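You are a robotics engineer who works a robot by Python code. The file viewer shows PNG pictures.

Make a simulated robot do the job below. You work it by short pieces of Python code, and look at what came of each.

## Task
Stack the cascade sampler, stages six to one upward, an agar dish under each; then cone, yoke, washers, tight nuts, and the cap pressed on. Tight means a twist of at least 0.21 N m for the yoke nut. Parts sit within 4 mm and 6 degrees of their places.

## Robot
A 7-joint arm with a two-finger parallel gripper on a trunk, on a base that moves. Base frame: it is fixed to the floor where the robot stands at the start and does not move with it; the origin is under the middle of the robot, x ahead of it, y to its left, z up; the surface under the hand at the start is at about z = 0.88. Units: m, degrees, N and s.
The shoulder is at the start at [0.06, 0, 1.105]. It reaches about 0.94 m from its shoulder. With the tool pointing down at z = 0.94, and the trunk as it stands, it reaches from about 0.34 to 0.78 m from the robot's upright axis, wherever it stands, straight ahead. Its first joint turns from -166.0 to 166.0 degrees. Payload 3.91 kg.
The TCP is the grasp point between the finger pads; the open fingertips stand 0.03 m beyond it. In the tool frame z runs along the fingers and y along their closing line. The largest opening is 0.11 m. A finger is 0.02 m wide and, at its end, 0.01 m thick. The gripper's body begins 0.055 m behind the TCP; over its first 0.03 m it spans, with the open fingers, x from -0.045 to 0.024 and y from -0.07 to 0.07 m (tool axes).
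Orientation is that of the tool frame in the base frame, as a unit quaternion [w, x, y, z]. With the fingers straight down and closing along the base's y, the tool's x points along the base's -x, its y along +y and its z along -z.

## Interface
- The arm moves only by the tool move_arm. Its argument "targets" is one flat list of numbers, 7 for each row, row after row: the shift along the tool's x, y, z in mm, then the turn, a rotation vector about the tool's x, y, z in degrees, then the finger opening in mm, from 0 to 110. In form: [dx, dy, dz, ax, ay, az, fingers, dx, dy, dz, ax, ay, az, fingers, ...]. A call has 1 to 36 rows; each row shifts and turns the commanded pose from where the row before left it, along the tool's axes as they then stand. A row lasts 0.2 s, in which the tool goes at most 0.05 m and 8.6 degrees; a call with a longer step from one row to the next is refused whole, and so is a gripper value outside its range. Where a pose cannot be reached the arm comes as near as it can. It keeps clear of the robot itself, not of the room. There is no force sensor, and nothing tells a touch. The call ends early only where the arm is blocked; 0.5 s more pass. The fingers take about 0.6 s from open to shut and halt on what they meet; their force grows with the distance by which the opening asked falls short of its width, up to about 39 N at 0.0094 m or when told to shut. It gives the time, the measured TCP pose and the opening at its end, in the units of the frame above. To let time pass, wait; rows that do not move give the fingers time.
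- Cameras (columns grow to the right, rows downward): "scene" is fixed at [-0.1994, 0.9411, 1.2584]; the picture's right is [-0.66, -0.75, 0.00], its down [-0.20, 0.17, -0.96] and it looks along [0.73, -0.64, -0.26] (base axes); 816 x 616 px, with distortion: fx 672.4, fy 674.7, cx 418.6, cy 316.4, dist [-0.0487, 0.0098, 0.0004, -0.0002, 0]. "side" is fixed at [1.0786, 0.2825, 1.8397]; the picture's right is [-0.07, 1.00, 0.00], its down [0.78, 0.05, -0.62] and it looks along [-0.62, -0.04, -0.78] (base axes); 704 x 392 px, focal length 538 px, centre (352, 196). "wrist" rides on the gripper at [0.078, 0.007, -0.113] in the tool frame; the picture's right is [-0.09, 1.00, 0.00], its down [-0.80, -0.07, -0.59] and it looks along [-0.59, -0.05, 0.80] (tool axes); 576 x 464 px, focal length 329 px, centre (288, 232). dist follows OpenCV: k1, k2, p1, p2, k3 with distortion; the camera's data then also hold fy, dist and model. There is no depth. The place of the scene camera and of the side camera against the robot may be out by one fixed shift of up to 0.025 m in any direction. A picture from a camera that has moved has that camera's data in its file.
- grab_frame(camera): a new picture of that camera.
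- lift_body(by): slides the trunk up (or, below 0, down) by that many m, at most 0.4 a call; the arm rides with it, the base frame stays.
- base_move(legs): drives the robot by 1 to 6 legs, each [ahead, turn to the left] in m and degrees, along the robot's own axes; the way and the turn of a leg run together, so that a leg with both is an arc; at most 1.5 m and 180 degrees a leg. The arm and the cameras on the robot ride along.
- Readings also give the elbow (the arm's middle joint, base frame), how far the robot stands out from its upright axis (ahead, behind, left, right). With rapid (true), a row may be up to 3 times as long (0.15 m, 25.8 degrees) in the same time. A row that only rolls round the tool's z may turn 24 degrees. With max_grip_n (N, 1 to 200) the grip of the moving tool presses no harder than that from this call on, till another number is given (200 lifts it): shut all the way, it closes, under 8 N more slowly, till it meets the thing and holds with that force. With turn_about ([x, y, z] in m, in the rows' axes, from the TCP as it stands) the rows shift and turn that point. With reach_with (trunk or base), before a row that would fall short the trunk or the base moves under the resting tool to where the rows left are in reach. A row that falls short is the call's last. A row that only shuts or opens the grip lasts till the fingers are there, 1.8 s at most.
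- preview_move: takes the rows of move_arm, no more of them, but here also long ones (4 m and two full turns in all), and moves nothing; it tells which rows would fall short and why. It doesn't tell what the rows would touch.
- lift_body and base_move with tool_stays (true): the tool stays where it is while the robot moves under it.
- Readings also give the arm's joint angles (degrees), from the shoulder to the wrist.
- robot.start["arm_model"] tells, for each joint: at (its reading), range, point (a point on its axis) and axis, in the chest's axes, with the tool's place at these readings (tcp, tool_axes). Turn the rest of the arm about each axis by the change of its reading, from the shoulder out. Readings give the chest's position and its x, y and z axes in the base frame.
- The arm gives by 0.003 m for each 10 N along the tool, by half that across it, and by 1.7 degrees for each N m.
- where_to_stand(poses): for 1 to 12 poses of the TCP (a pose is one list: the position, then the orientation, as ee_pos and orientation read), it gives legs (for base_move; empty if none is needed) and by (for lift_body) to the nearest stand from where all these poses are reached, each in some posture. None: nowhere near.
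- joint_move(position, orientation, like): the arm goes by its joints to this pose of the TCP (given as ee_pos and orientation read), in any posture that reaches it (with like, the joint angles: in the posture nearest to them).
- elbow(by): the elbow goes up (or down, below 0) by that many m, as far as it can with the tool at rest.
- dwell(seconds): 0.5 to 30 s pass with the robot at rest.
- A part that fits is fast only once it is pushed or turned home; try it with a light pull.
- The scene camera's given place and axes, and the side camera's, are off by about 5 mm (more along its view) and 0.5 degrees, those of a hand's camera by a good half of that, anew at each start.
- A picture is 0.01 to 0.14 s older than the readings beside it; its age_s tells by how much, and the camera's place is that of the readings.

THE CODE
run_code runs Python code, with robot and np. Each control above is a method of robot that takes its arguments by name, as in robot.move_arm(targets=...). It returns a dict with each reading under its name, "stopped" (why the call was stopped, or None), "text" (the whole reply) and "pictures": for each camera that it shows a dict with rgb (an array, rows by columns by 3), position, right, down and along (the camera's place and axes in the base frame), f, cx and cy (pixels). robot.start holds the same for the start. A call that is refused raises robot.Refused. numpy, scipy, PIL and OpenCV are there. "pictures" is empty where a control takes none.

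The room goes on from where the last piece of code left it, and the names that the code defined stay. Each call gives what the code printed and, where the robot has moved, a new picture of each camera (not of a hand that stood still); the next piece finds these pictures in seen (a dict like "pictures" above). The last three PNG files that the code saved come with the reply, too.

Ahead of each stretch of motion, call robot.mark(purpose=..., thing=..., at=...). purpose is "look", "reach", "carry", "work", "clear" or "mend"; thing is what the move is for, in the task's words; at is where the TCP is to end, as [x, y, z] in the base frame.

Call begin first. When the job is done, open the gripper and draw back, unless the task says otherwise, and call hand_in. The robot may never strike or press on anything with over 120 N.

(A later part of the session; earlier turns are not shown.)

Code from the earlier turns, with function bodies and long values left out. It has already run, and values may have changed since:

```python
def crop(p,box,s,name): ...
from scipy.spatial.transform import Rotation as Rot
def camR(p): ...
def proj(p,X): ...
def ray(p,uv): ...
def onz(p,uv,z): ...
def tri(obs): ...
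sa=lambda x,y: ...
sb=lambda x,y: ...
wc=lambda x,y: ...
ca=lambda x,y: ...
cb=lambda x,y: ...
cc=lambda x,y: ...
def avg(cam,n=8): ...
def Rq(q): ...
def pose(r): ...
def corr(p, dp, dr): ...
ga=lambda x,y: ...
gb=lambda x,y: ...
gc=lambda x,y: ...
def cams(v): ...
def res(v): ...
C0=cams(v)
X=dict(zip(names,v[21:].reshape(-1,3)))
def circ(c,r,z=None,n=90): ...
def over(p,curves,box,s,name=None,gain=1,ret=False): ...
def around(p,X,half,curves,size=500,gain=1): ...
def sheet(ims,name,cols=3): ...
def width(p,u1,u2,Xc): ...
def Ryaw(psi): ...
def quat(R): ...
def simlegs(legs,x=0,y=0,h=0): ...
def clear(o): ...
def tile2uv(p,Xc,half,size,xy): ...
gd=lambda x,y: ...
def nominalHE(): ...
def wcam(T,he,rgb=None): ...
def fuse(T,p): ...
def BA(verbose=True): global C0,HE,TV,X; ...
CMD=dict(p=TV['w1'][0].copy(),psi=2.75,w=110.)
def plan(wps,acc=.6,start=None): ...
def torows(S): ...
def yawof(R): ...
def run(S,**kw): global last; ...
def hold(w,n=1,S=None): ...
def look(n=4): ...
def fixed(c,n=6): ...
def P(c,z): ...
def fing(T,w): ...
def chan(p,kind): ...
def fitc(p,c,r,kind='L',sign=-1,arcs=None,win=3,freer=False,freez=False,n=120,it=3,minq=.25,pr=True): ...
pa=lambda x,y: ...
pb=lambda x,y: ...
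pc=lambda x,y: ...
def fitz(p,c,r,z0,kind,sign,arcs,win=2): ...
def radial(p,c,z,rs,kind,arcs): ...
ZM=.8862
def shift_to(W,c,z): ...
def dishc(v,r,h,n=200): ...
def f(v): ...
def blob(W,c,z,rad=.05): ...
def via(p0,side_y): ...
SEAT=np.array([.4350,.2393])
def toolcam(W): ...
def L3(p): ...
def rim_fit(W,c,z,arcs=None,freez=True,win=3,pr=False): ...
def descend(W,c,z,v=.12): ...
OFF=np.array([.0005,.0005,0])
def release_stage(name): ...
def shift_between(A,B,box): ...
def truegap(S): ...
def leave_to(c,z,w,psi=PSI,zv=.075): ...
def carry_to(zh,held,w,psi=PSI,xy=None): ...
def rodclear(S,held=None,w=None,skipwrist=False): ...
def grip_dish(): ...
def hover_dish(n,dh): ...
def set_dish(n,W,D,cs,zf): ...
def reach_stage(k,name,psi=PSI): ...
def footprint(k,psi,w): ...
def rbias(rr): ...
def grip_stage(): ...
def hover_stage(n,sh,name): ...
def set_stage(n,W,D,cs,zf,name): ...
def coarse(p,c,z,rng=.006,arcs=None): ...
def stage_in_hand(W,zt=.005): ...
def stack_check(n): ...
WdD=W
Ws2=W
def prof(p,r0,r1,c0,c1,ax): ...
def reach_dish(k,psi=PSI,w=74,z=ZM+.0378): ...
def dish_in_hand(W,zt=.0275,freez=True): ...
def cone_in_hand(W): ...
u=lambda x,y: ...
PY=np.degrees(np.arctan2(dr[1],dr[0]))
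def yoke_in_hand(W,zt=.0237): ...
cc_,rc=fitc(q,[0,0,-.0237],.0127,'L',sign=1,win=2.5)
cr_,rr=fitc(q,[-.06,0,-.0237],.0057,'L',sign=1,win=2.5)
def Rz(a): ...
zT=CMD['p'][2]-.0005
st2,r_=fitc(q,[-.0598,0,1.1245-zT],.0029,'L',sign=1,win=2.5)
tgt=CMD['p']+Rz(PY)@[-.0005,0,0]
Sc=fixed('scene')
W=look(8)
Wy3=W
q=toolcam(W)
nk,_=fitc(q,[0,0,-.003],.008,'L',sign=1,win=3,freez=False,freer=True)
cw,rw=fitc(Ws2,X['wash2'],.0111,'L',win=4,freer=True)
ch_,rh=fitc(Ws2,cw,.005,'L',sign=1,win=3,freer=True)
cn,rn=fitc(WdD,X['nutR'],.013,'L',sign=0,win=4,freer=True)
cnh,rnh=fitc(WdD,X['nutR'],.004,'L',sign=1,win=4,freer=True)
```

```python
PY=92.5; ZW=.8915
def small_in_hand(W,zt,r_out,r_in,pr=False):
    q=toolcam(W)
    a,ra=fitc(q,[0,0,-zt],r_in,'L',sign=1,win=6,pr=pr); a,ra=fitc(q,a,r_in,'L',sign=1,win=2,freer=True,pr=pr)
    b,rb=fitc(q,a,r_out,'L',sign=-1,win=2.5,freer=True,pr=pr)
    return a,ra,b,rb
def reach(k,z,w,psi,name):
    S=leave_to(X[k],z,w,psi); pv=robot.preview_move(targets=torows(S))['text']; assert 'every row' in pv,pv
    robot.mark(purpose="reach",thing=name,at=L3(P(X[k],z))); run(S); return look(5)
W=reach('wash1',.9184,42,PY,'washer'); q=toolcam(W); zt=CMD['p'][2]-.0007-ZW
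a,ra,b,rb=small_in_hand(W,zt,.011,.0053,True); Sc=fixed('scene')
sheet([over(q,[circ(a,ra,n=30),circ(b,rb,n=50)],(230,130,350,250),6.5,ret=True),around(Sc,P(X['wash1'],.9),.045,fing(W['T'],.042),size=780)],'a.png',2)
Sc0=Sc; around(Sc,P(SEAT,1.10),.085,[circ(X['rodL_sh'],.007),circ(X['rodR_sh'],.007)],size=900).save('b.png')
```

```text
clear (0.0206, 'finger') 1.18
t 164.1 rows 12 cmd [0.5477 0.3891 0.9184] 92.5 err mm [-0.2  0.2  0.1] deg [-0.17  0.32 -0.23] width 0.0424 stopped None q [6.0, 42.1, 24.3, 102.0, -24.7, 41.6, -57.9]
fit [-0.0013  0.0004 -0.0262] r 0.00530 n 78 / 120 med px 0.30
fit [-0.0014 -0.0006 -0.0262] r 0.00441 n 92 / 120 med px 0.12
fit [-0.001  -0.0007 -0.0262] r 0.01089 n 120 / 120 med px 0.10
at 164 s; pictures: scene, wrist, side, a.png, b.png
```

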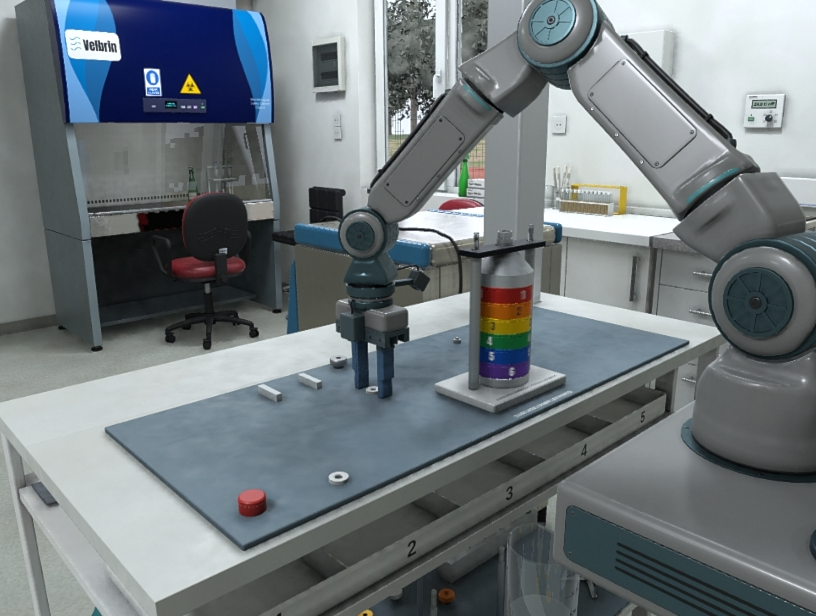

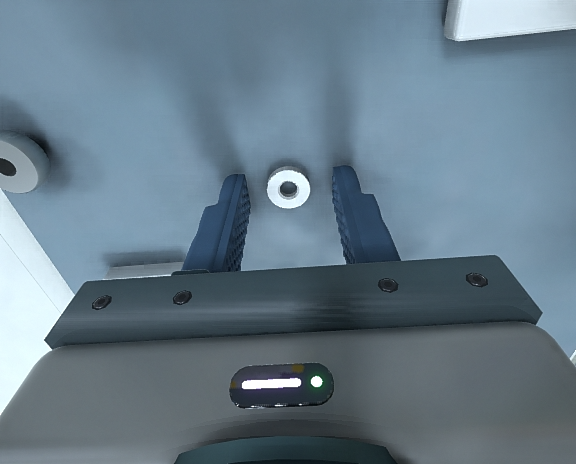

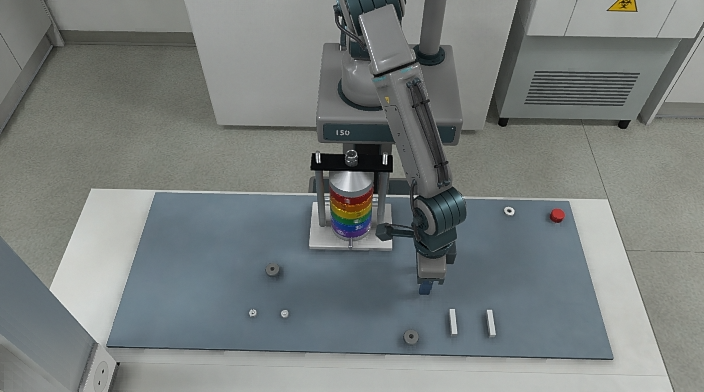

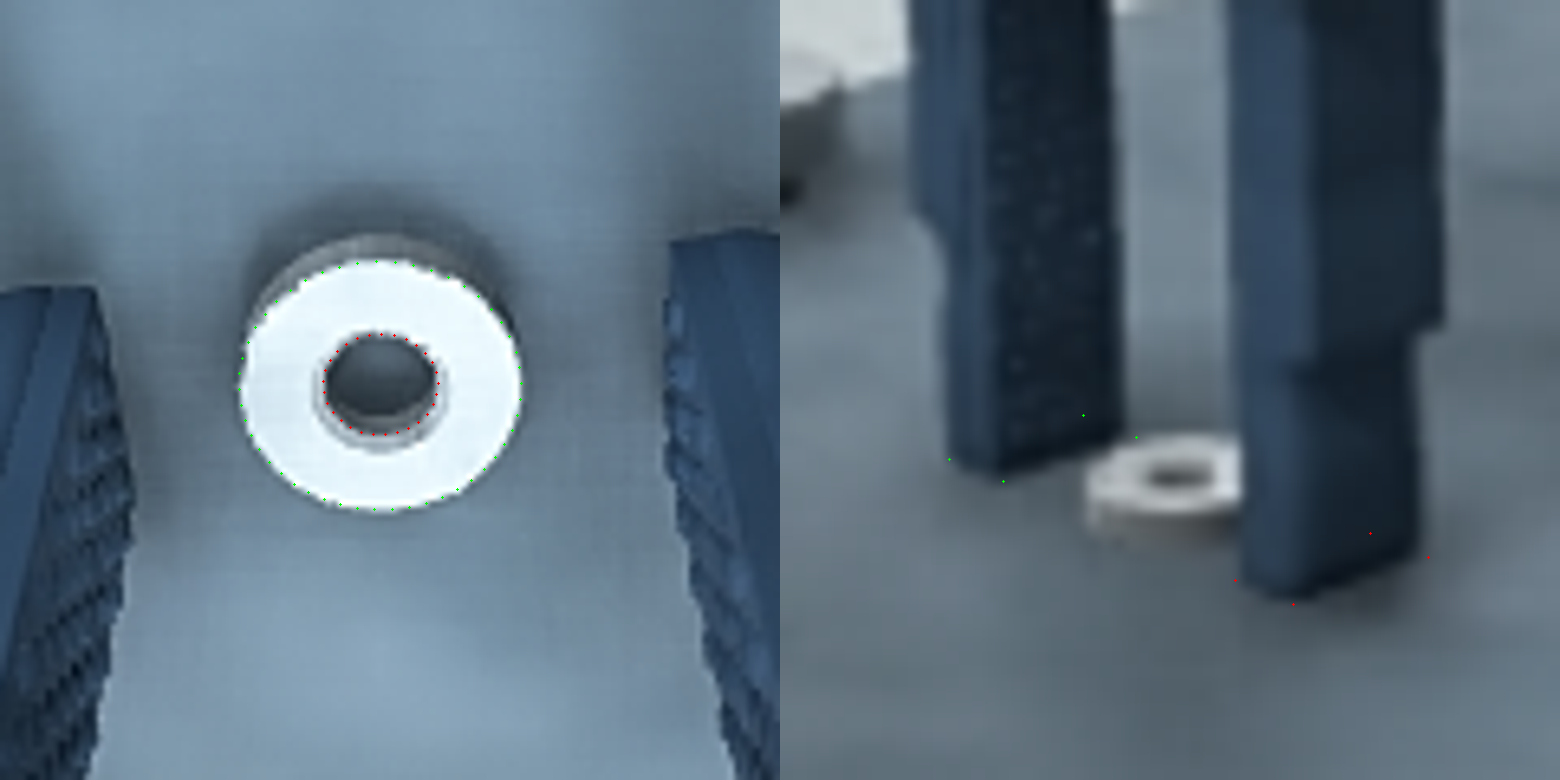

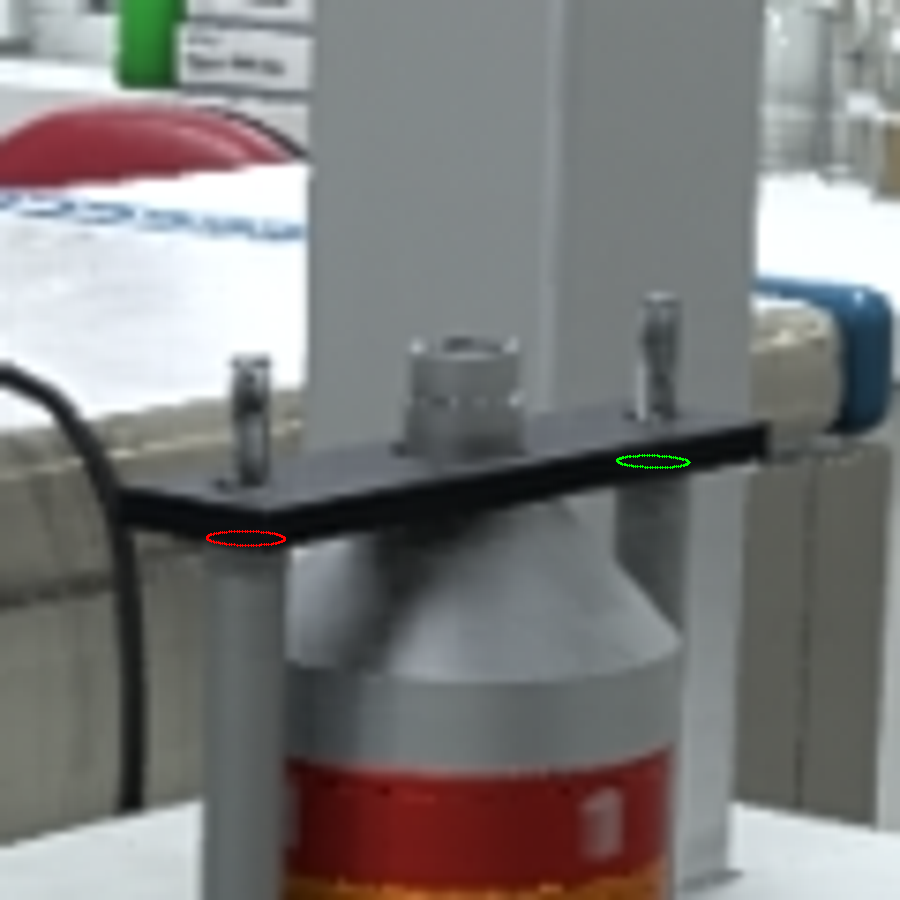

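```python
S=np.array([np.r_[CMD['p']+Rz(PY)@[-.0007,-.0004,-.001],PY,42]]); run(hold(0,1,S),max_grip_n=20); assert .019<last['width']<.024
W=look(5); zt=.0256; a,ra,b,rb=small_in_hand(W,zt,.011,.0045,True)
STUD={'R':X['rodR_top'][:2].copy(),'L':X['rodL_top'][:2].copy()}; CO=np.array([.0003,-.0008])  # command minus true at the sampler
def carry_top(xy,zh,psi,held,w):
    p0=CMD['p']; s=P(xy,0); d=(p0-s)[:2]; Ld=np.linalg.norm(d); d/=Ld
    for dz,kk,zz in [(.012,.07,0),(.018,.09,.04),(.025,.10,.09),(.03,.11,.14)]:
        S=plan([dict(p=P(p0,1.01+zz),r=.05),dict(p=P(s[:2]+d*min(kk,Ld*.8),zh+dz),r=.05,psi=psi),dict(p=P(s,zh+dz),r=.015),dict(p=P(s,zh),v=.08)])
        cl=topclear(S,held,w)
        if cl>.01: print('clear',cl); return S
    raise RuntimeError(cl)
def topclear(S,held,w):
    """least gap from fingers and held part to the rods and to a box around yoke and stack"""
    S2=np.vstack([np.r_[CMD['p'],CMD['psi'],CMD['w']],S]); t=np.arange(len(S2)); tt=np.arange(0,len(S2)+1.5,.1)
    from scipy.ndimage import uniform_filter1d
    D=np.stack([np.interp(tt,t,S2[:,j]) for j in range(5)],1); D=np.vstack([D,uniform_filter1d(D,15,axis=0,mode='nearest')]); m=9
    for s in D:
        h=(w or s[4]/1000)/2; zb=held[2] if held else .03
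        pts=np.array([[x,sg*(h+y),z] for x in(-.012,.012) for y in (0,.015) for sg in(1,-1) for z in(.03,0,-.055)]+[[0,0,zb]]+[[x,y,-.055] for x in(-.045,.024) for y in(-.06,.06)]+[[.11,.007,-.105]])@Ryaw(s[3]).T+s[:3]
        ql=(pts-P(SEAT,0))@Rz(PY-90)
        for lo,hi in [([-.018,-.078,.9],[.018,.078,1.125]),([-.043,-.043,.9],[.043,.043,1.08])]:
            m=min(m,np.linalg.norm(np.maximum(np.maximum(np.array(lo)-ql,ql-np.array(hi)),0),axis=1).min())
    return round(float(m),4)
xy=STUD['R']+CO-(Rz(PY)@b)[:2]
S=carry_top(xy,1.1245+.0306+.028,PY,(.011,.025,.031),.022)
robot.mark(purpose="carry",thing="washer",at=L3(P(STUD['R'],1.1315)))
run(S); W=look(8); q=toolcam(W); a,ra,b,rb=small_in_hand(W,zt,.011,.0045,True); zT=CMD['p'][2]-.0005
st_,r_=fitc(q,P(b,1.1245-zT),.003,'L',sign=0,win=3,freer=True)
over(q,[circ(b,rb,n=50),circ(P(b,1.1245-zT),.003,n=24),circ(st_,r_,n=24),circ(P(b,1.1005-zT),.0057,n=30)],(235,85,345,225),9,'a.png',gain=1.4)
```

```text
t 165.5 rows 2 cmd [0.5481 0.3884 0.9174] 92.5 err mm [1.  0.2 1.1] deg [ 0.08 -0.08 -0.23] width 0.0197 stopped None q [6.3, 42.0, 24.4, 102.2, -24.8, 41.1, -58.1]
fit [ 0.0001 -0.0001 -0.0256] r 0.00450 n 104 / 120 med px 0.12
fit [ 0.0001 -0.0001 -0.0256] r 0.00441 n 115 / 120 med px 0.10
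fit [ 0.0005  0.     -0.0256] r 0.01100 n 113 / 120 med px 0.30
clear 0.021
t 168.4 rows 12 cmd [0.4383 0.1779 1.1831] 92.5 err mm [ 0.2 -0.1 -0.2] deg [ 0.08 -0.08 -0.23] width 0.0197 stopped None q [38.2, 3.6, 24.8, 108.3, -1.6, 68.4, -102.5]
fit [ 0.0001 -0.0001 -0.0256] r 0.00450 n 102 / 120 med px 0.20
fit [ 0.0001 -0.0001 -0.0256] r 0.00440 n 103 / 120 med px 0.10
fit [ 0.0009  0.0001 -0.0256] r 0.01082 n 96 / 120 med px 0.21
fit [ 0.0003  0.0005 -0.0581] r 0.00304 n 96 / 120 med px 0.09
at 168 s; pictures: scene, wrist, side, a.png
```

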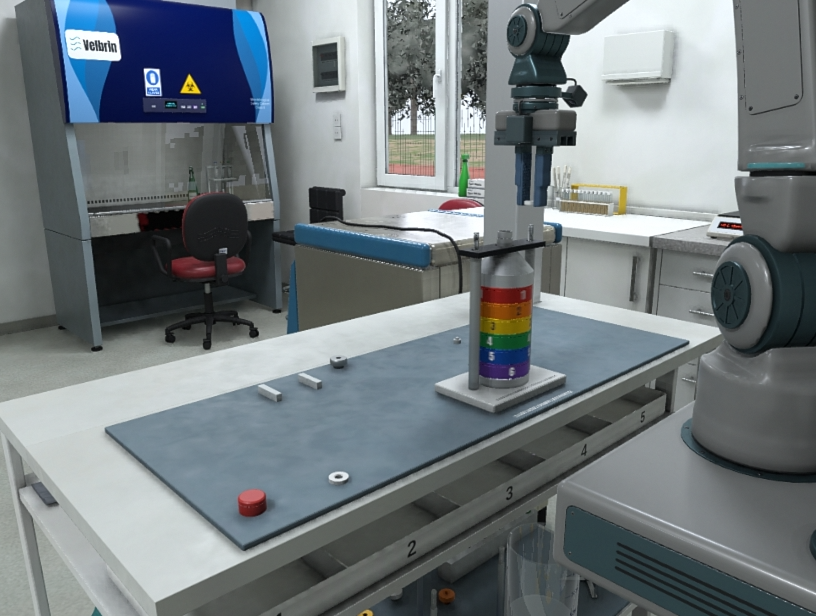

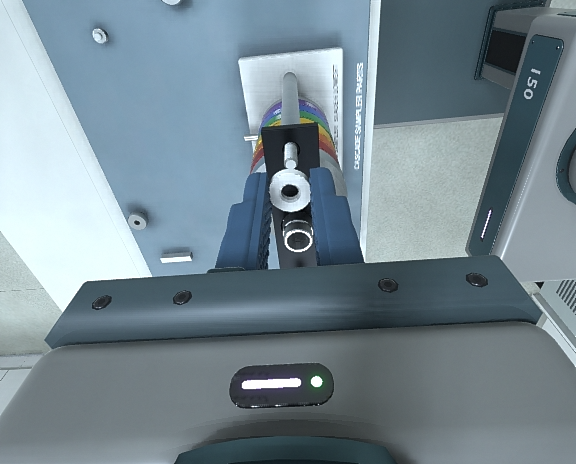

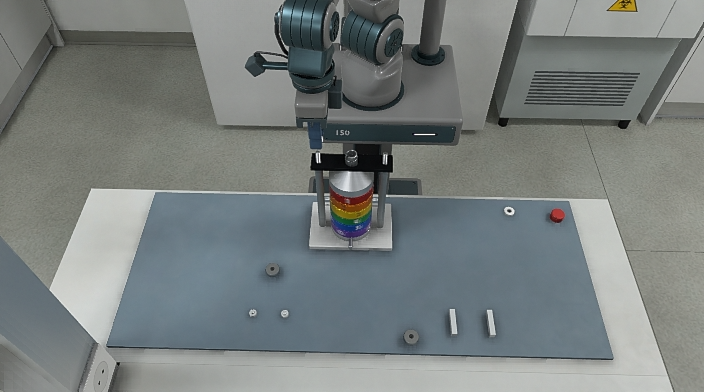

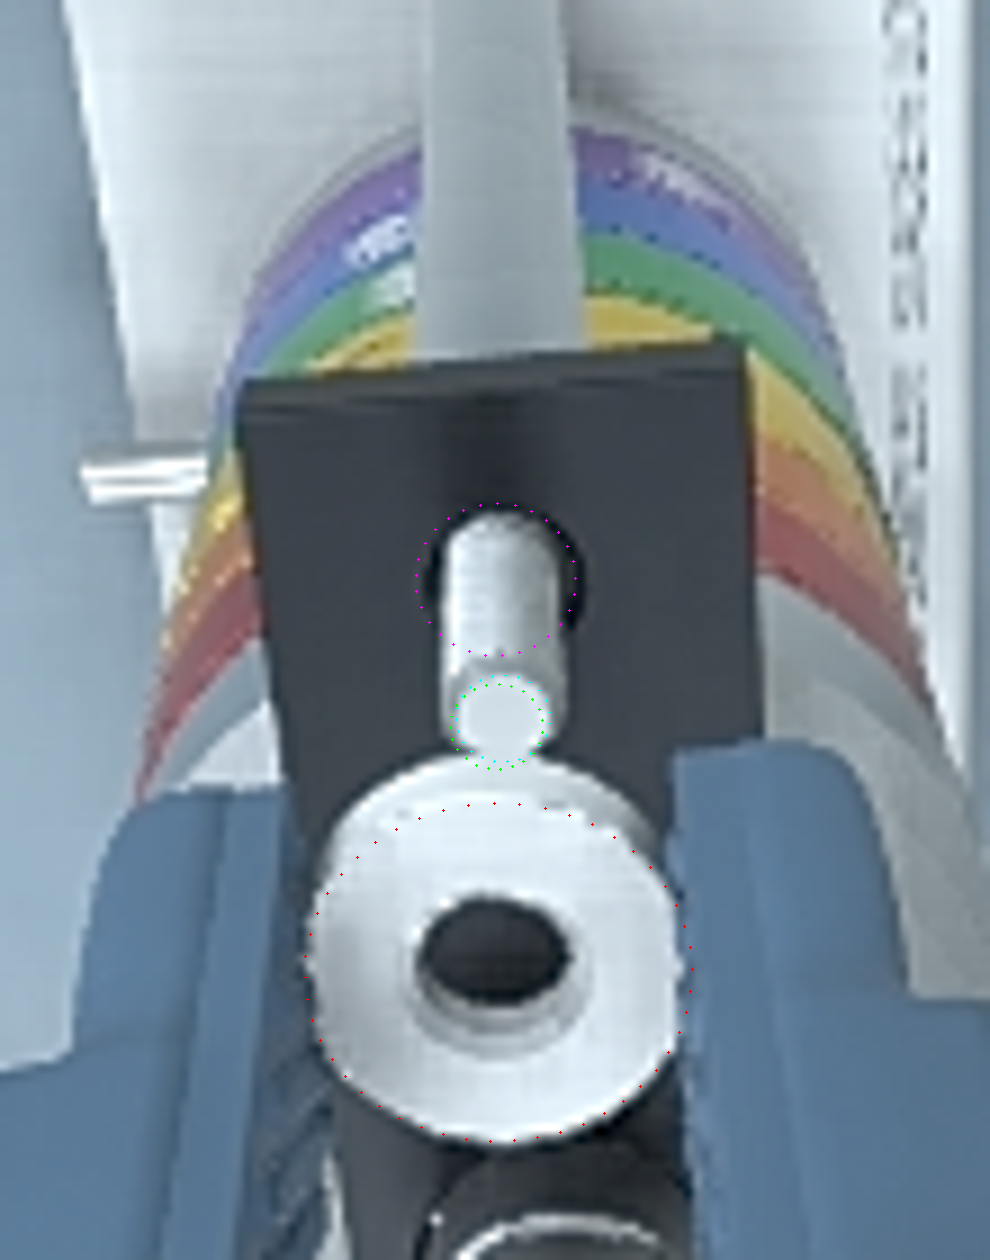

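```python
Sc=fixed('scene',12); Sd=fixed('side',8); T=(CMD['p']-np.r_[CO,.0005],Ryaw(PY))
wc_=T[0]+Rz(PY)@[.0008,0,0]
cur=[circ(wc_,.011,T[0][2]-.0262,40),circ(wc_,.011,T[0][2]-.0312,40),circ(X['rodR_top'],.003,n=12)]+fing(T,.0197)
sheet([around(Sc,P(wc_,1.145),.03,cur,size=800),around(Sc,P(wc_,1.145),.03,[],size=800)],'a.png',2)
for z in (.0256,.0268): print(z,small_in_hand(W,z,.011,.0045)); fitc(q,[.001,0,-z],.0109,'L',sign=-1,win=2.5,arcs=[(300,60)])
```

```text
0.0256 (array([ 0.0001, -0.0001, -0.0256]), np.float64(0.004398244432403141), array([ 0.0009,  0.0001, -0.0256]), np.float64(0.010824284373333486))
fit [ 0.0008  0.0001 -0.0256] r 0.01090 n 41 / 41 med px 0.10
0.0268 (array([ 0.0007, -0.0002, -0.0268]), np.float64(0.004436364175912007), array([ 0.0016, -0.    , -0.0268]), np.float64(0.010916529083026786))
fit [ 0.0016  0.0001 -0.0268] r 0.01090 n 41 / 41 med px 0.11
at 168 s; pictures: a.png
```

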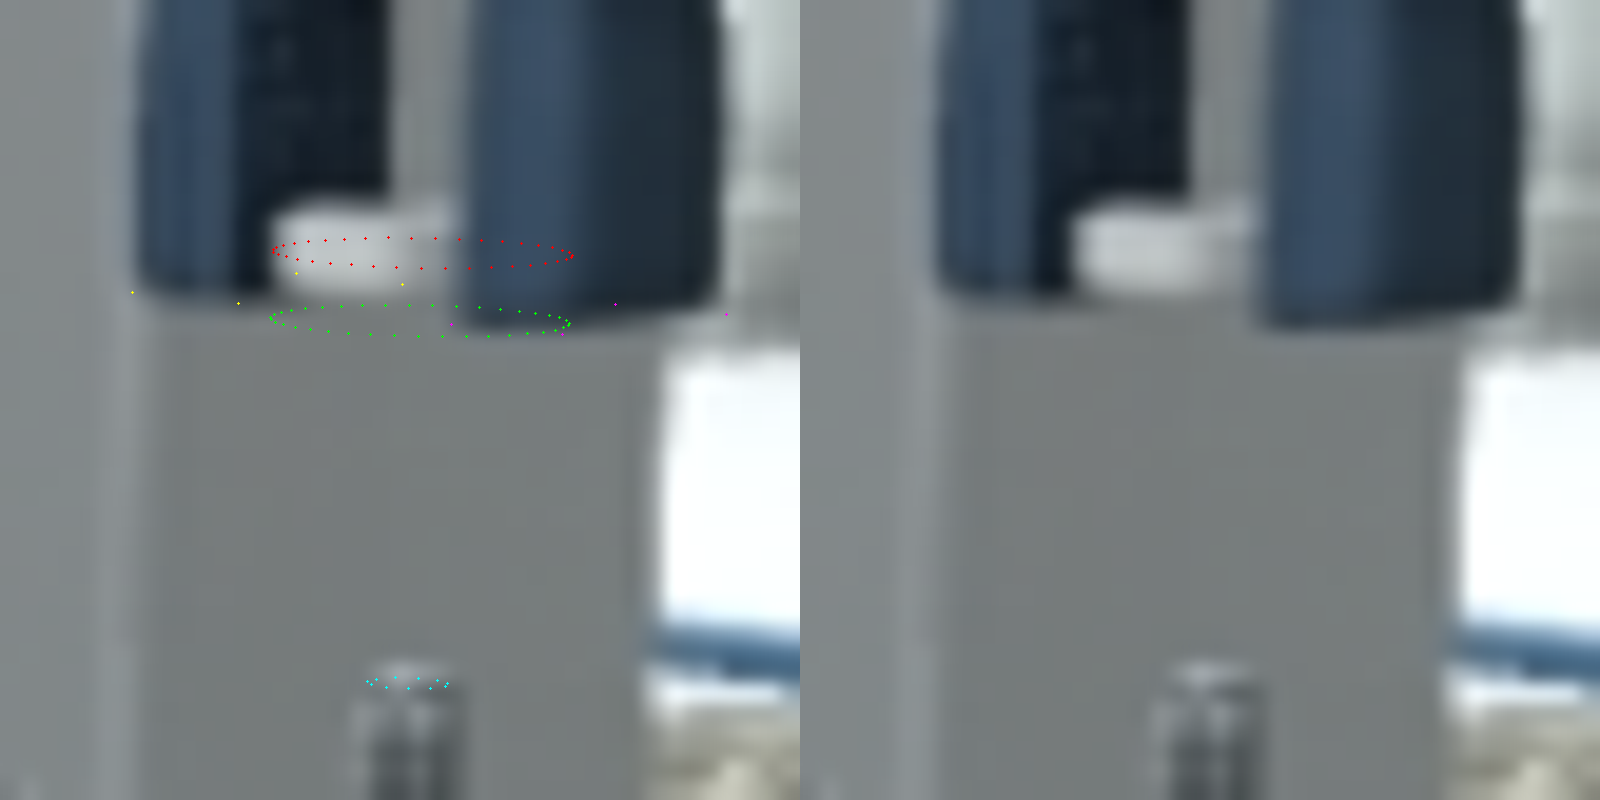

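```python
def slide_on(tgt,z1,z2,z3):
    run(plan([dict(p=P(tgt,z1),v=.07,r=.003),dict(p=P(tgt,z2),v=.02)]))
    dz=pose(last)[0][2]-CMD['p'][2]; W=look(3)
    return W,dz
tgt=CMD['p']+Rz(PY)@[0,.0004,0]
W,dz=slide_on(tgt,1.158,1.1495,0); print(small_in_hand(W,.0247,.011,.0045))
im1=over(toolcam(W),[],(245,130,335,230),7,gain=1.3,ret=True)
assert dz<.0022
run(plan([dict(p=P(tgt,1.136),v=.05,r=.002),dict(p=P(tgt,1.1318),v=.025)]))
W=look(4); im2=over(toolcam(W),[],(245,130,335,230),7,gain=1.3,ret=True)
Sc=fixed('scene'); sheet([im1,im2,around(Sc,P(STUD['R'],1.112),.03,[],size=630)],'a.png',3)
```

```text
t 169.7 rows 5 cmd [0.4379 0.1779 1.1495] 92.5 err mm [ 0.1  1.8 -1.1] deg [ 0.08 -0.08 -0.23] width 0.0197 stopped None q [37.6, 5.3, 24.6, 112.4, -2.4, 62.8, -101.6]
(array([-0.0005, -0.    , -0.0247]), np.float64(0.004549821149163977), array([ 0.0003,  0.0001, -0.0247]), np.float64(0.010768853580262647))
t 170.6 rows 3 cmd [0.4379 0.1779 1.1318] 92.5 err mm [-0.4  0.6 -0.3] deg [ 0.   -0.16 -0.23] width 0.0197 stopped None q [37.3, 6.3, 24.4, 114.1, -2.8, 60.1, -101.2]
at 171 s; pictures: scene, wrist, side, a.png
```

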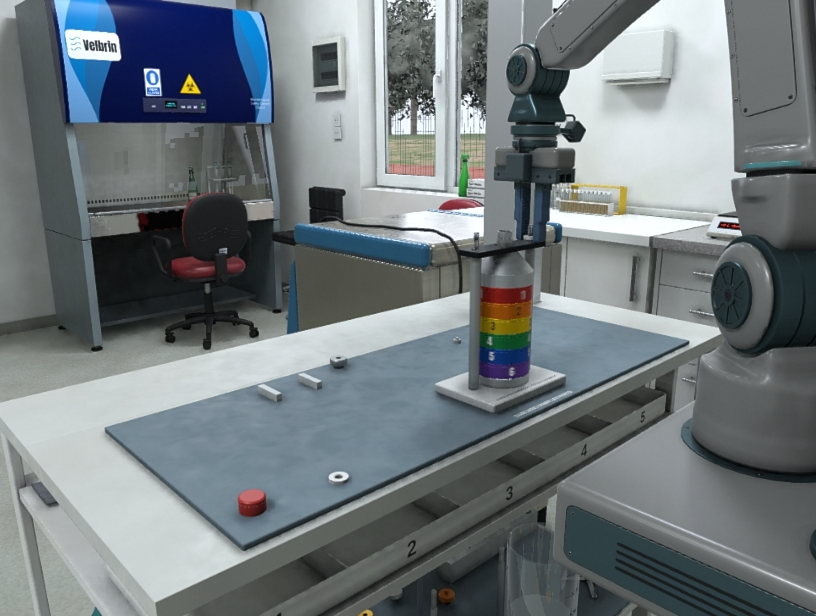

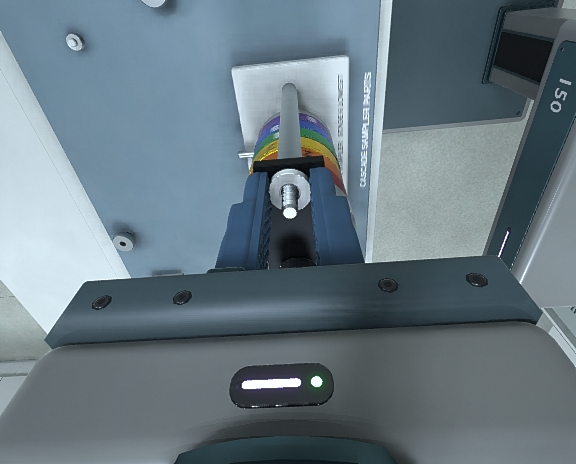

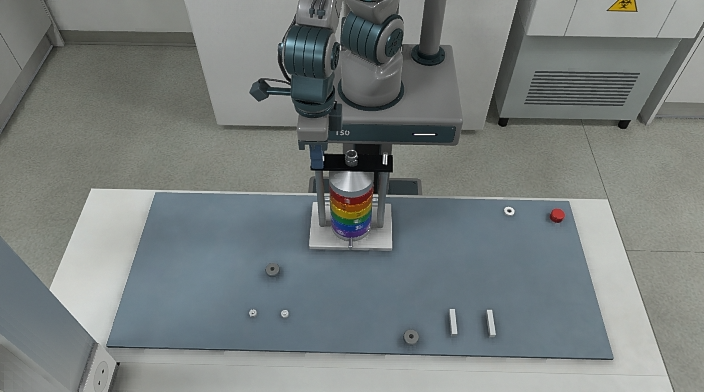

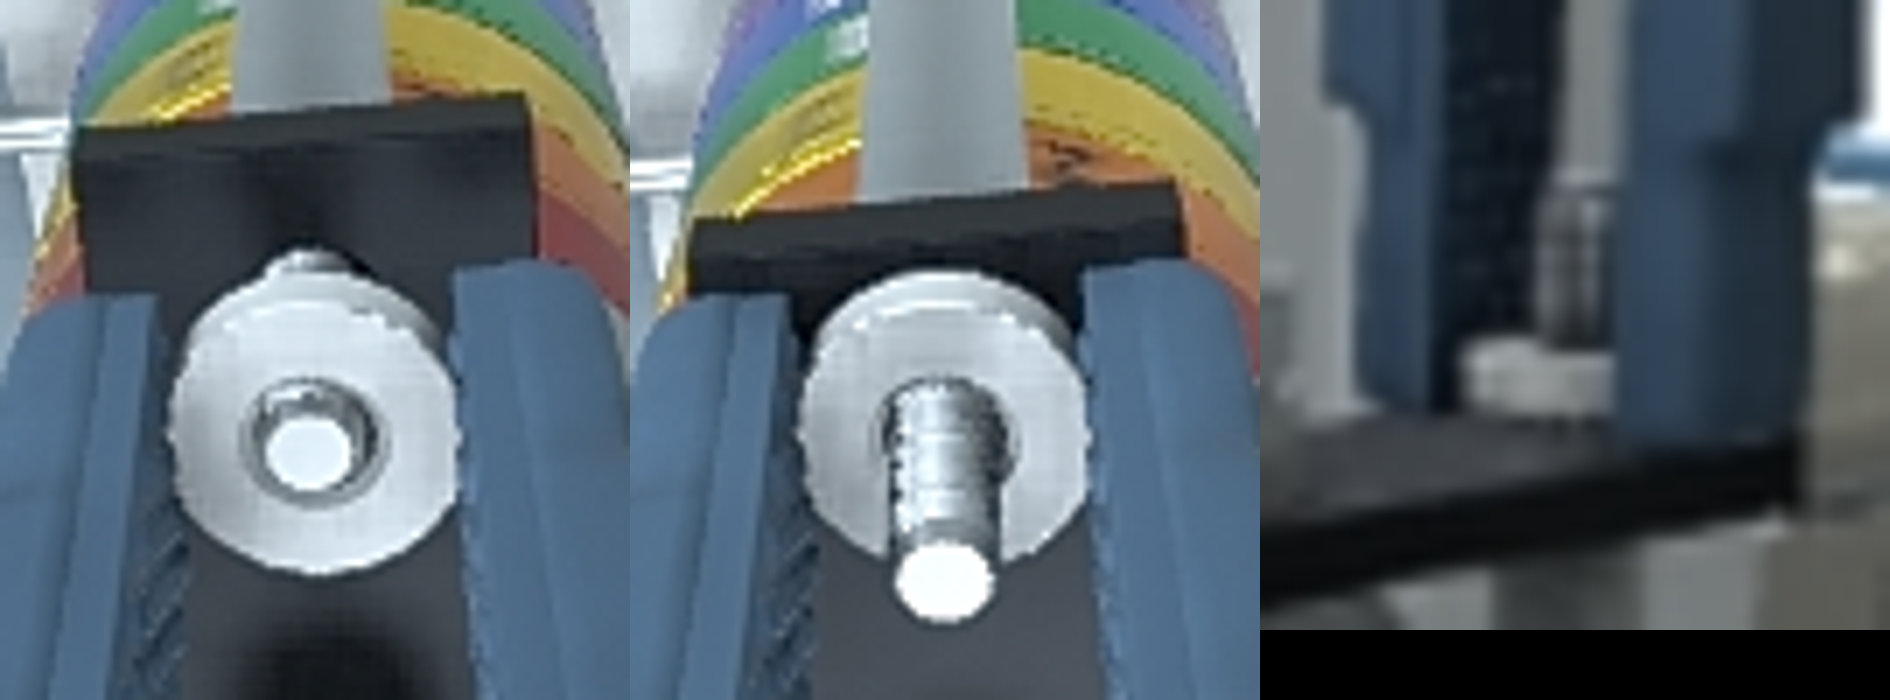

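```python
def leave_top(c,z,w,psi):
    p0=CMD['p']; c=P(c,0)-OFF; d=(c-p0)[:2]; Ld=np.linalg.norm(d); d/=Ld; zt_=max(1.178,p0[2]+.02)
    for kk,zz,dz in [(.06,0,0),(.09,0,0),(.11,.03,0),(.14,.03,.004),(.17,.05,.006),(.2,.08,.01),(.23,.1,.015)]:
        S=plan([dict(p=P(p0,zt_+dz),r=.02),dict(p=P(p0[:2]+d*min(kk,.8*Ld),zt_+dz),r=.05,w=(w+CMD['w'])/2),dict(p=P(c,z+.1+zz),r=.055,psi=psi,w=w),dict(p=P(c,z+.02),r=.005),dict(p=P(c,z),v=.09)])
        keep=dict(CMD); i=np.argmax(S[:,2]>zt_-.006); CMD.update(p=S[i,:3],psi=S[i,3],w=S[i,4]); cl=topclear(S[i+1:],None,None); CMD.update(keep)
        if cl>.012: print('clear',cl,kk); return S
    raise RuntimeError(cl)
def reach(k,z,w,psi,name):
    S=leave_top(X[k],z,w,psi); pv=robot.preview_move(targets=torows(S))['text']; assert 'every row' in pv,pv
    robot.mark(purpose="reach",thing=name,at=L3(P(X[k],z))); run(S); return look(5)
robot.mark(purpose="clear",thing="washer",at=L3(CMD['p']))
run(hold(36)); W=look(4); im1=over(toolcam(W),[],(235,130,345,240),6,gain=1.3,ret=True)
X['wash2'][:2]=[.3649,.577]
W=reach('wash2',.9182,42,PY,'washer'); q=toolcam(W); zt=.0255
a,ra,b,rb=small_in_hand(W,zt,.011,.0045,True); Sc=fixed('scene')
sheet([im1,over(q,[circ(a,ra,n=30),circ(b,rb,n=50)],(235,130,345,240),6,ret=True),around(Sc,P(X['wash2'],.9),.04,[],size=660),around(Sc,P(SEAT,1.10),.085,[],size=660)],'a.png',2)
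```

```text
t 171.1 rows 1 cmd [0.4379 0.1779 1.1318] 92.5 err mm [-0.6  0.5 -0.6] deg [ 0.08 -0.08 -0.23] width 0.0356 stopped None q [37.3, 6.3, 24.4, 114.1, -2.8, 60.1, -101.2]
clear 0.0147 0.14
t 174.5 rows 15 cmd [0.3644 0.5765 0.9182] 92.5 err mm [0.1 0.7 1. ] deg [-0.17  0.16  0.18] width 0.0416 stopped None q [-16.0, 37.3, 32.9, 116.3, -34.1, 36.2, -18.0]
fit [-0.0011 -0.0006 -0.0255] r 0.00450 n 120 / 120 med px 0.21
fit [-0.0011 -0.0007 -0.0255] r 0.00438 n 120 / 120 med px 0.10
fit [-0.0006 -0.0007 -0.0255] r 0.01083 n 120 / 120 med px 0.10
at 175 s; pictures: scene, wrist, side, a.png
```

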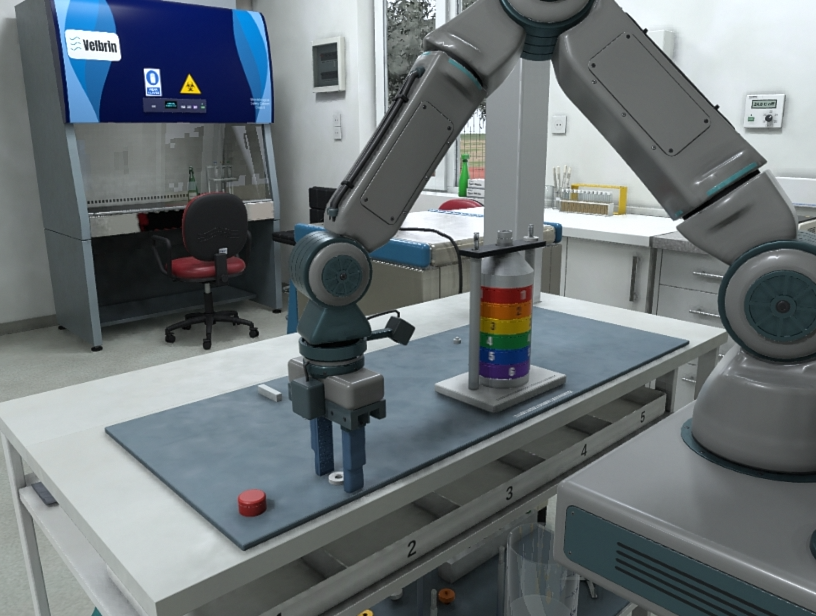

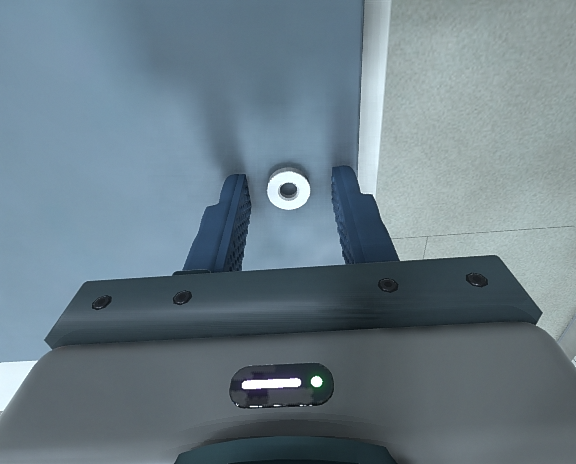

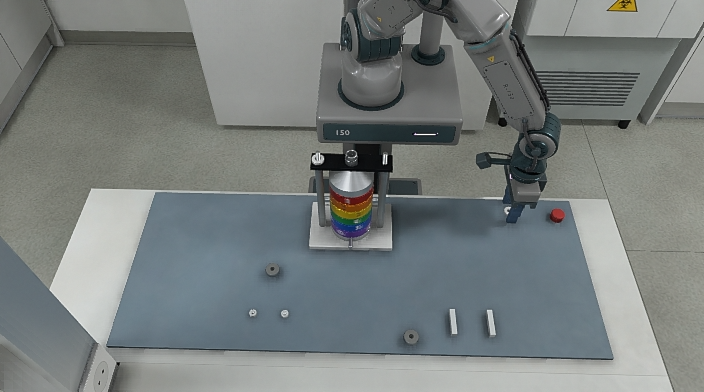

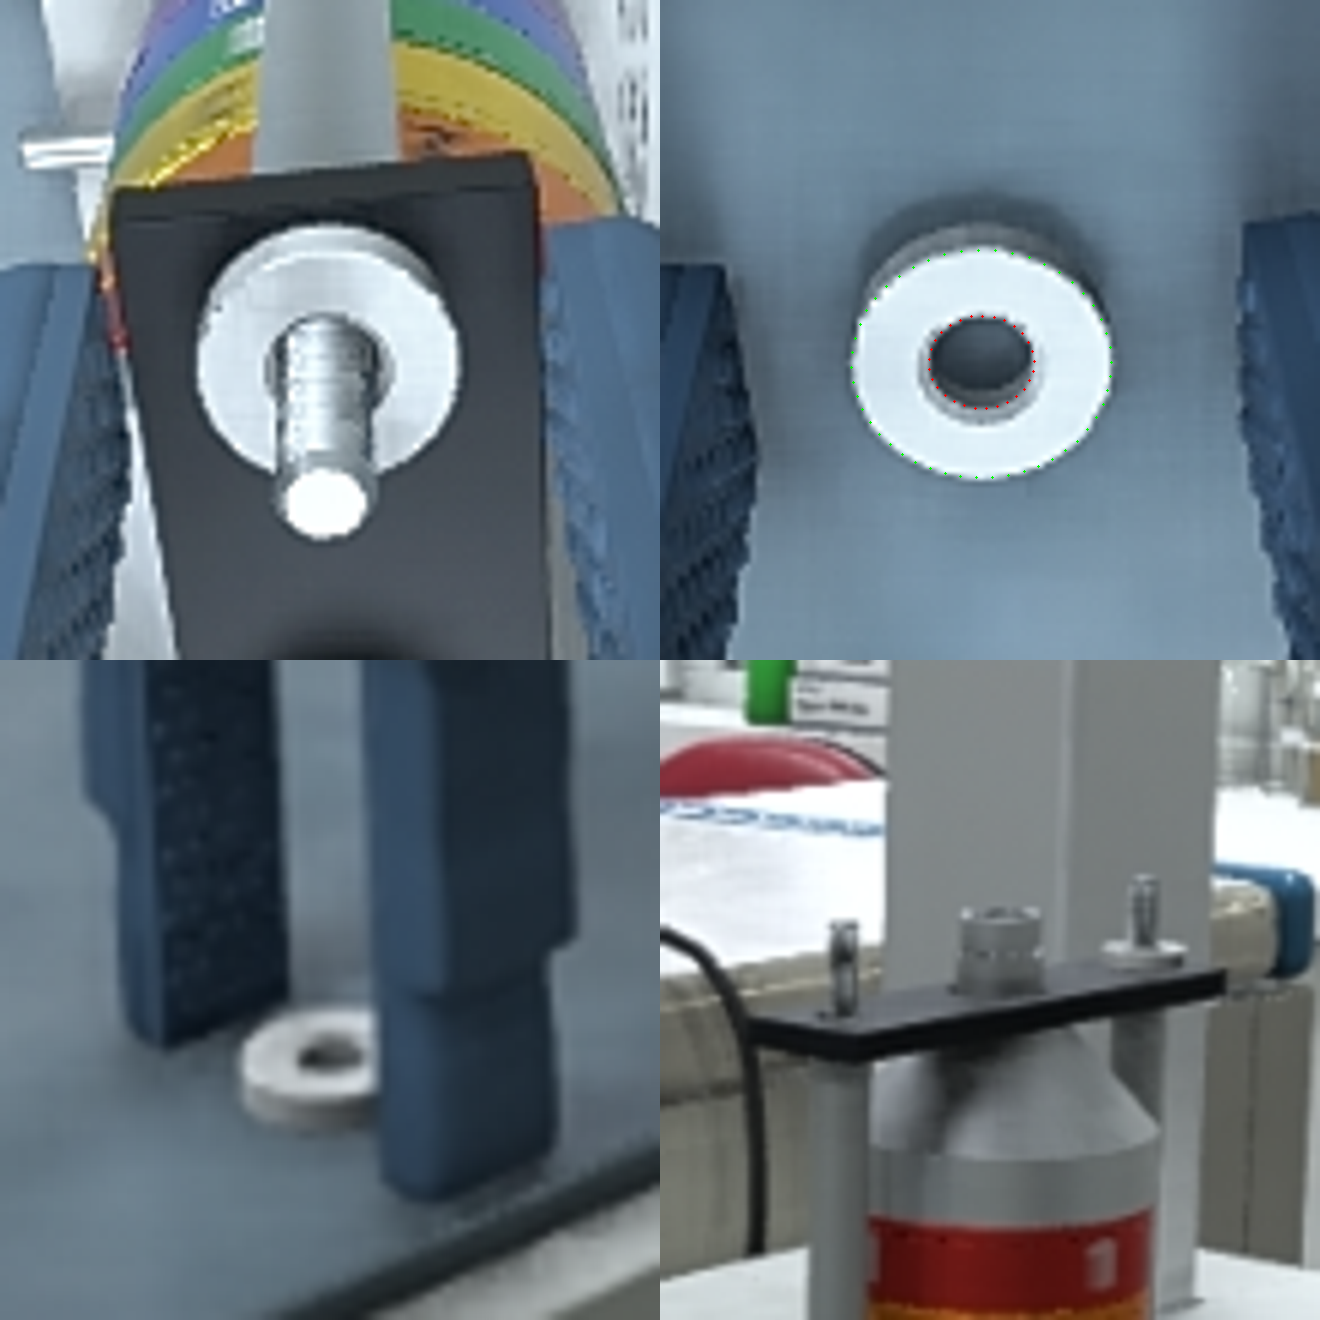

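```python
run(hold(0),max_grip_n=20); assert .019<last['width']<.024
W=look(5); zt=.0255; a,ra,b,rb=small_in_hand(W,zt,.011,.0045,True)
xy=STUD['L']+CO-(Rz(PY)@(a+[.0005,0,0]))[:2]
S=carry_top(xy,1.1245+.0306+.030,PY,(.011,.025,.031),.022)
robot.mark(purpose="carry",thing="washer",at=L3(P(STUD['L'],1.1315)))
run(S); W=look(8); q=toolcam(W); a,ra,b,rb=small_in_hand(W,zt,.011,.0045,True); zT=CMD['p'][2]-.0005
st_,r_=fitc(q,P(b,1.1245-zT),.003,'L',sign=0,win=3,freer=True)
im=over(q,[circ(b,rb,n=50),circ(P(b,1.1245-zT),.003,n=24),circ(st_,r_,n=24),circ(P(b,1.1005-zT),.0057,n=30)],(235,95,345,225),7,gain=1.4,ret=True)
Sc=fixed('scene',12); T=(CMD['p']-np.r_[CO,.0005],Ryaw(PY)); wc_=T[0]+Rz(PY)@P(b,0)
cur=[circ(wc_,.011,T[0][2]-zt,40),circ(wc_,.011,T[0][2]-zt-.005,40),circ(X['rodL_top'],.003,n=12)]+fing(T,last['width'])
sheet([im,around(Sc,P(wc_,1.145),.03,cur,size=900)],'a.png',2)
```

```text
t 176.0 rows 1 cmd [0.3644 0.5765 0.9182] 92.5 err mm [0.1 0.6 0.9] deg [-0.17  0.16  0.18] width 0.0199 stopped None q [-16.1, 37.3, 32.8, 116.4, -34.1, 36.2, -18.0]
fit [ 0.0011  0.0002 -0.0255] r 0.00450 n 106 / 120 med px 0.20
fit [ 0.0011  0.0001 -0.0255] r 0.00442 n 111 / 120 med px 0.20
fit [ 0.0015  0.0001 -0.0255] r 0.01092 n 115 / 120 med px 0.29
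clear 0.0291
t 178.8 rows 12 cmd [0.4329 0.2966 1.1851] 92.5 err mm [0.1 1.1 0.4] deg [-0.16 -0.    0.25] width 0.0199 stopped None q [30.2, 1.9, 34.1, 109.9, -1.4, 68.5, -85.6]
fit [ 0.001   0.     -0.0255] r 0.00450 n 113 / 120 med px 0.19
fit [ 0.0009  0.     -0.0255] r 0.00459 n 113 / 120 med px 0.20
fit [ 0.0015  0.     -0.0255] r 0.01090 n 104 / 120 med px 0.28
fit [ 0.0013  0.0005 -0.0601] r 0.00304 n 119 / 120 med px 0.10
at 179 s; pictures: scene, wrist, side, a.png
```

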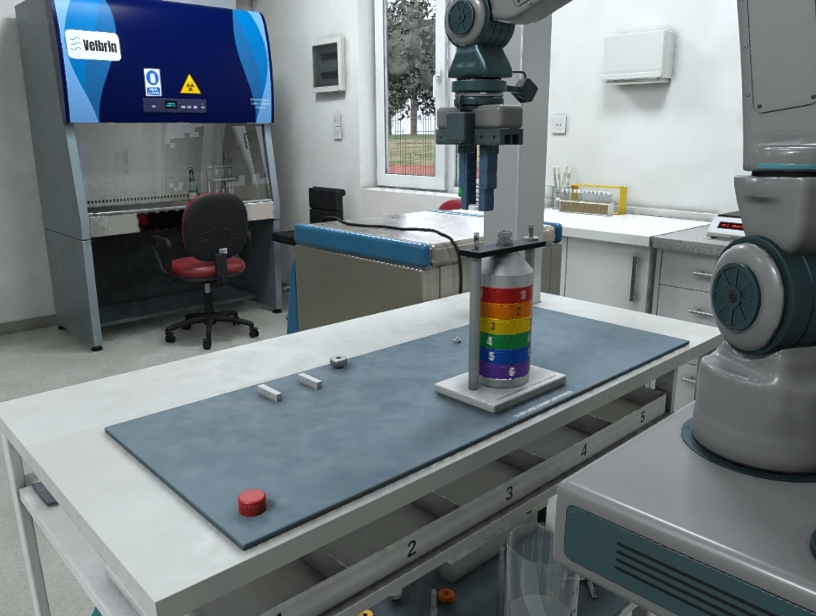

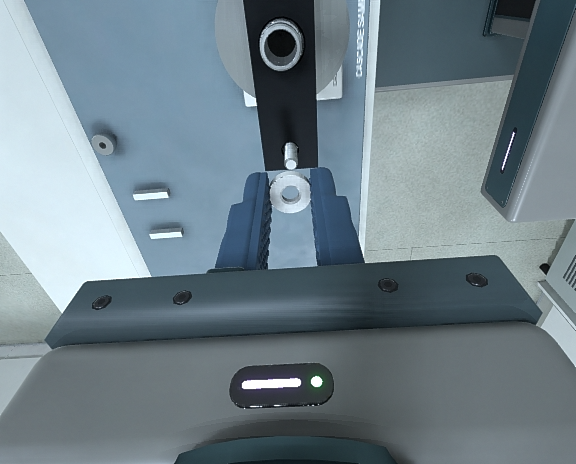

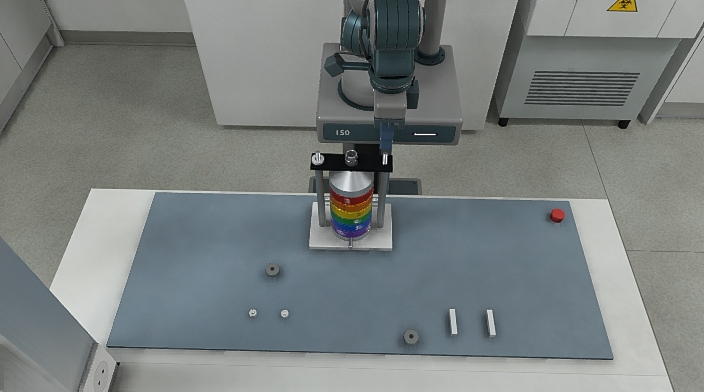

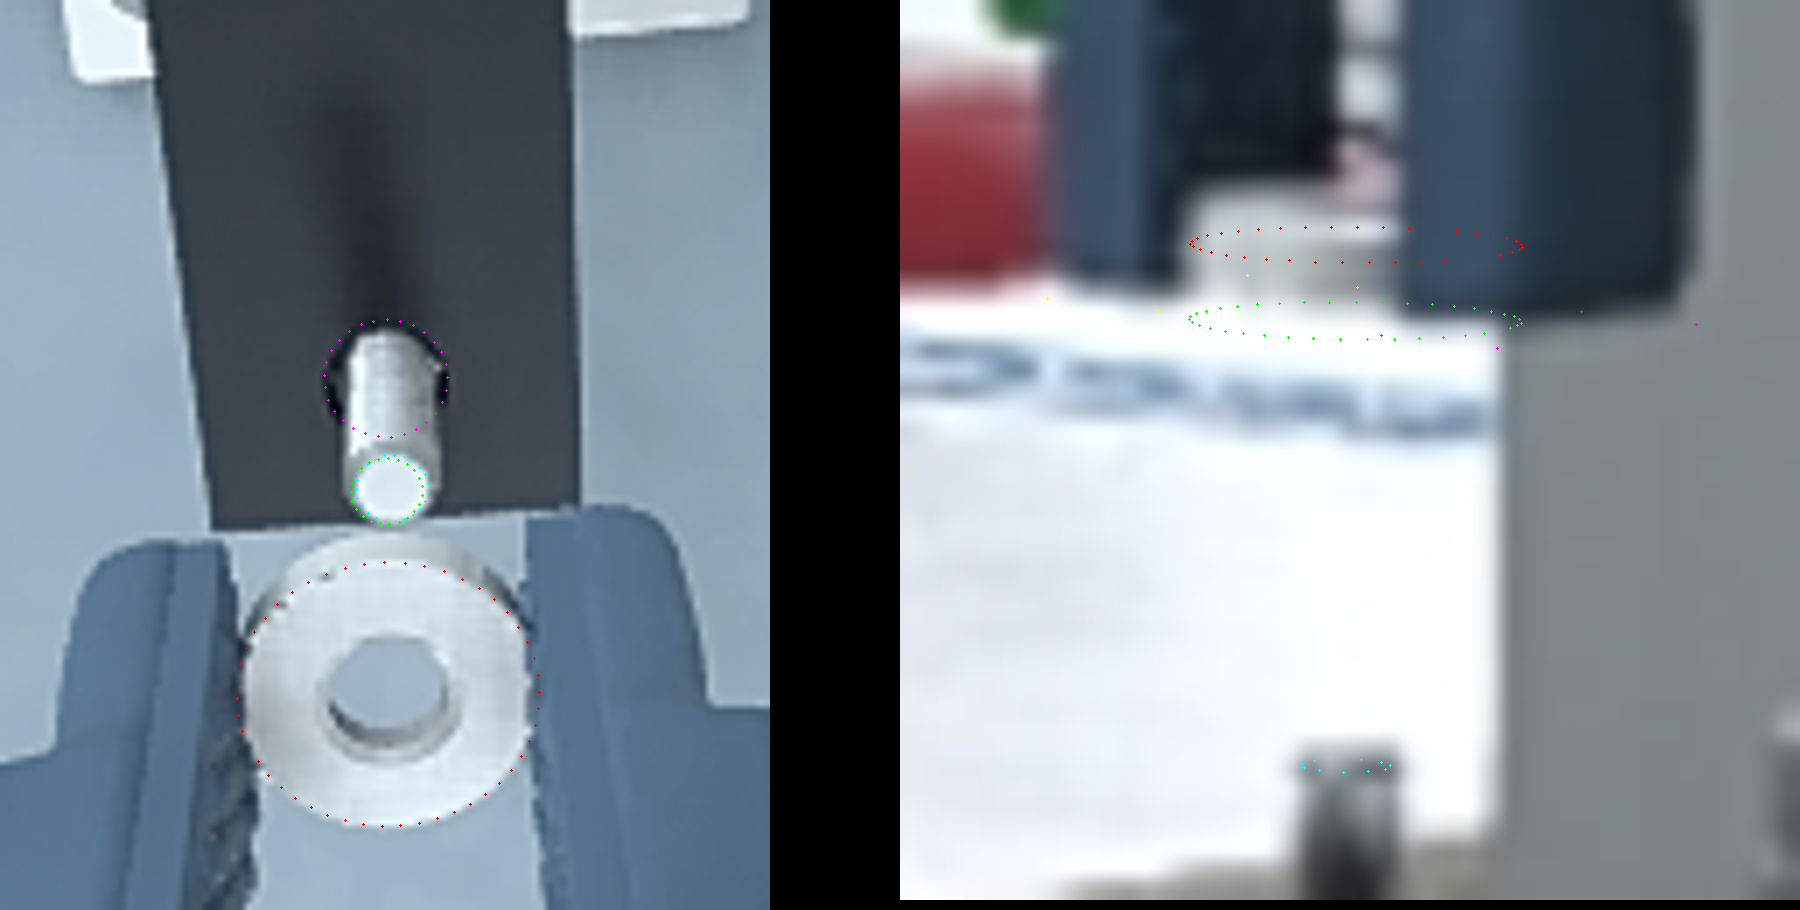

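```python
tgt=CMD['p']+Rz(PY)@[.0001,.0004,0]
W,dz=slide_on(tgt,1.158,1.1495,0)
im1=over(toolcam(W),[],(245,130,335,230),7,gain=1.3,ret=True)
assert dz<.0022
run(plan([dict(p=P(tgt,1.136),v=.05,r=.002),dict(p=P(tgt,1.1316),v=.025)]))
assert pose(last)[0][2]-CMD['p'][2]<.0022
robot.mark(purpose="clear",thing="washer",at=L3(CMD['p']))
run(hold(36))
W=look(4); im2=over(toolcam(W),[],(245,130,335,230),7,gain=1.3,ret=True)
Sc=fixed('scene'); sheet([im1,im2,around(Sc,P(STUD['L'],1.112),.03,[],size=630)],'a.png',3)
for k in ['nutL']: print(fitc(Wy3,X[k],.0043,'L',sign=1,win=3,freer=True),X[k])
```

```text
t 180.2 rows 5 cmd [0.4325 0.2967 1.1495] 92.5 err mm [ 0.4  0.7 -0.4] deg [-0.24  0.08  0.09] width 0.0199 stopped None q [29.4, 3.9, 34.0, 114.1, -2.7, 62.7, -84.2]
t 181.1 rows 3 cmd [0.4325 0.2967 1.1316] 92.5 err mm [0.3 2.2 1.5] deg [-0.24 -0.09  0.18] width 0.0199 stopped None q [29.0, 5.2, 33.9, 115.9, -3.6, 59.9, -83.3]
t 181.7 rows 1 cmd [0.4325 0.2967 1.1316] 92.5 err mm [-0.3  0.6  0.1] deg [-0.24 -0.25  0.18] width 0.0361 stopped None q [29.0, 5.0, 33.9, 116.1, -3.6, 59.7, -83.4]
fit [0.6723 0.3656 0.9027] r 0.00401 n 120 / 120 med px 0.05
(array([0.6723, 0.3656, 0.9027]), np.float64(0.004014849061287149)) [0.6727 0.3652 0.9027]
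at 182 s; pictures: scene, wrist, side, a.png
```

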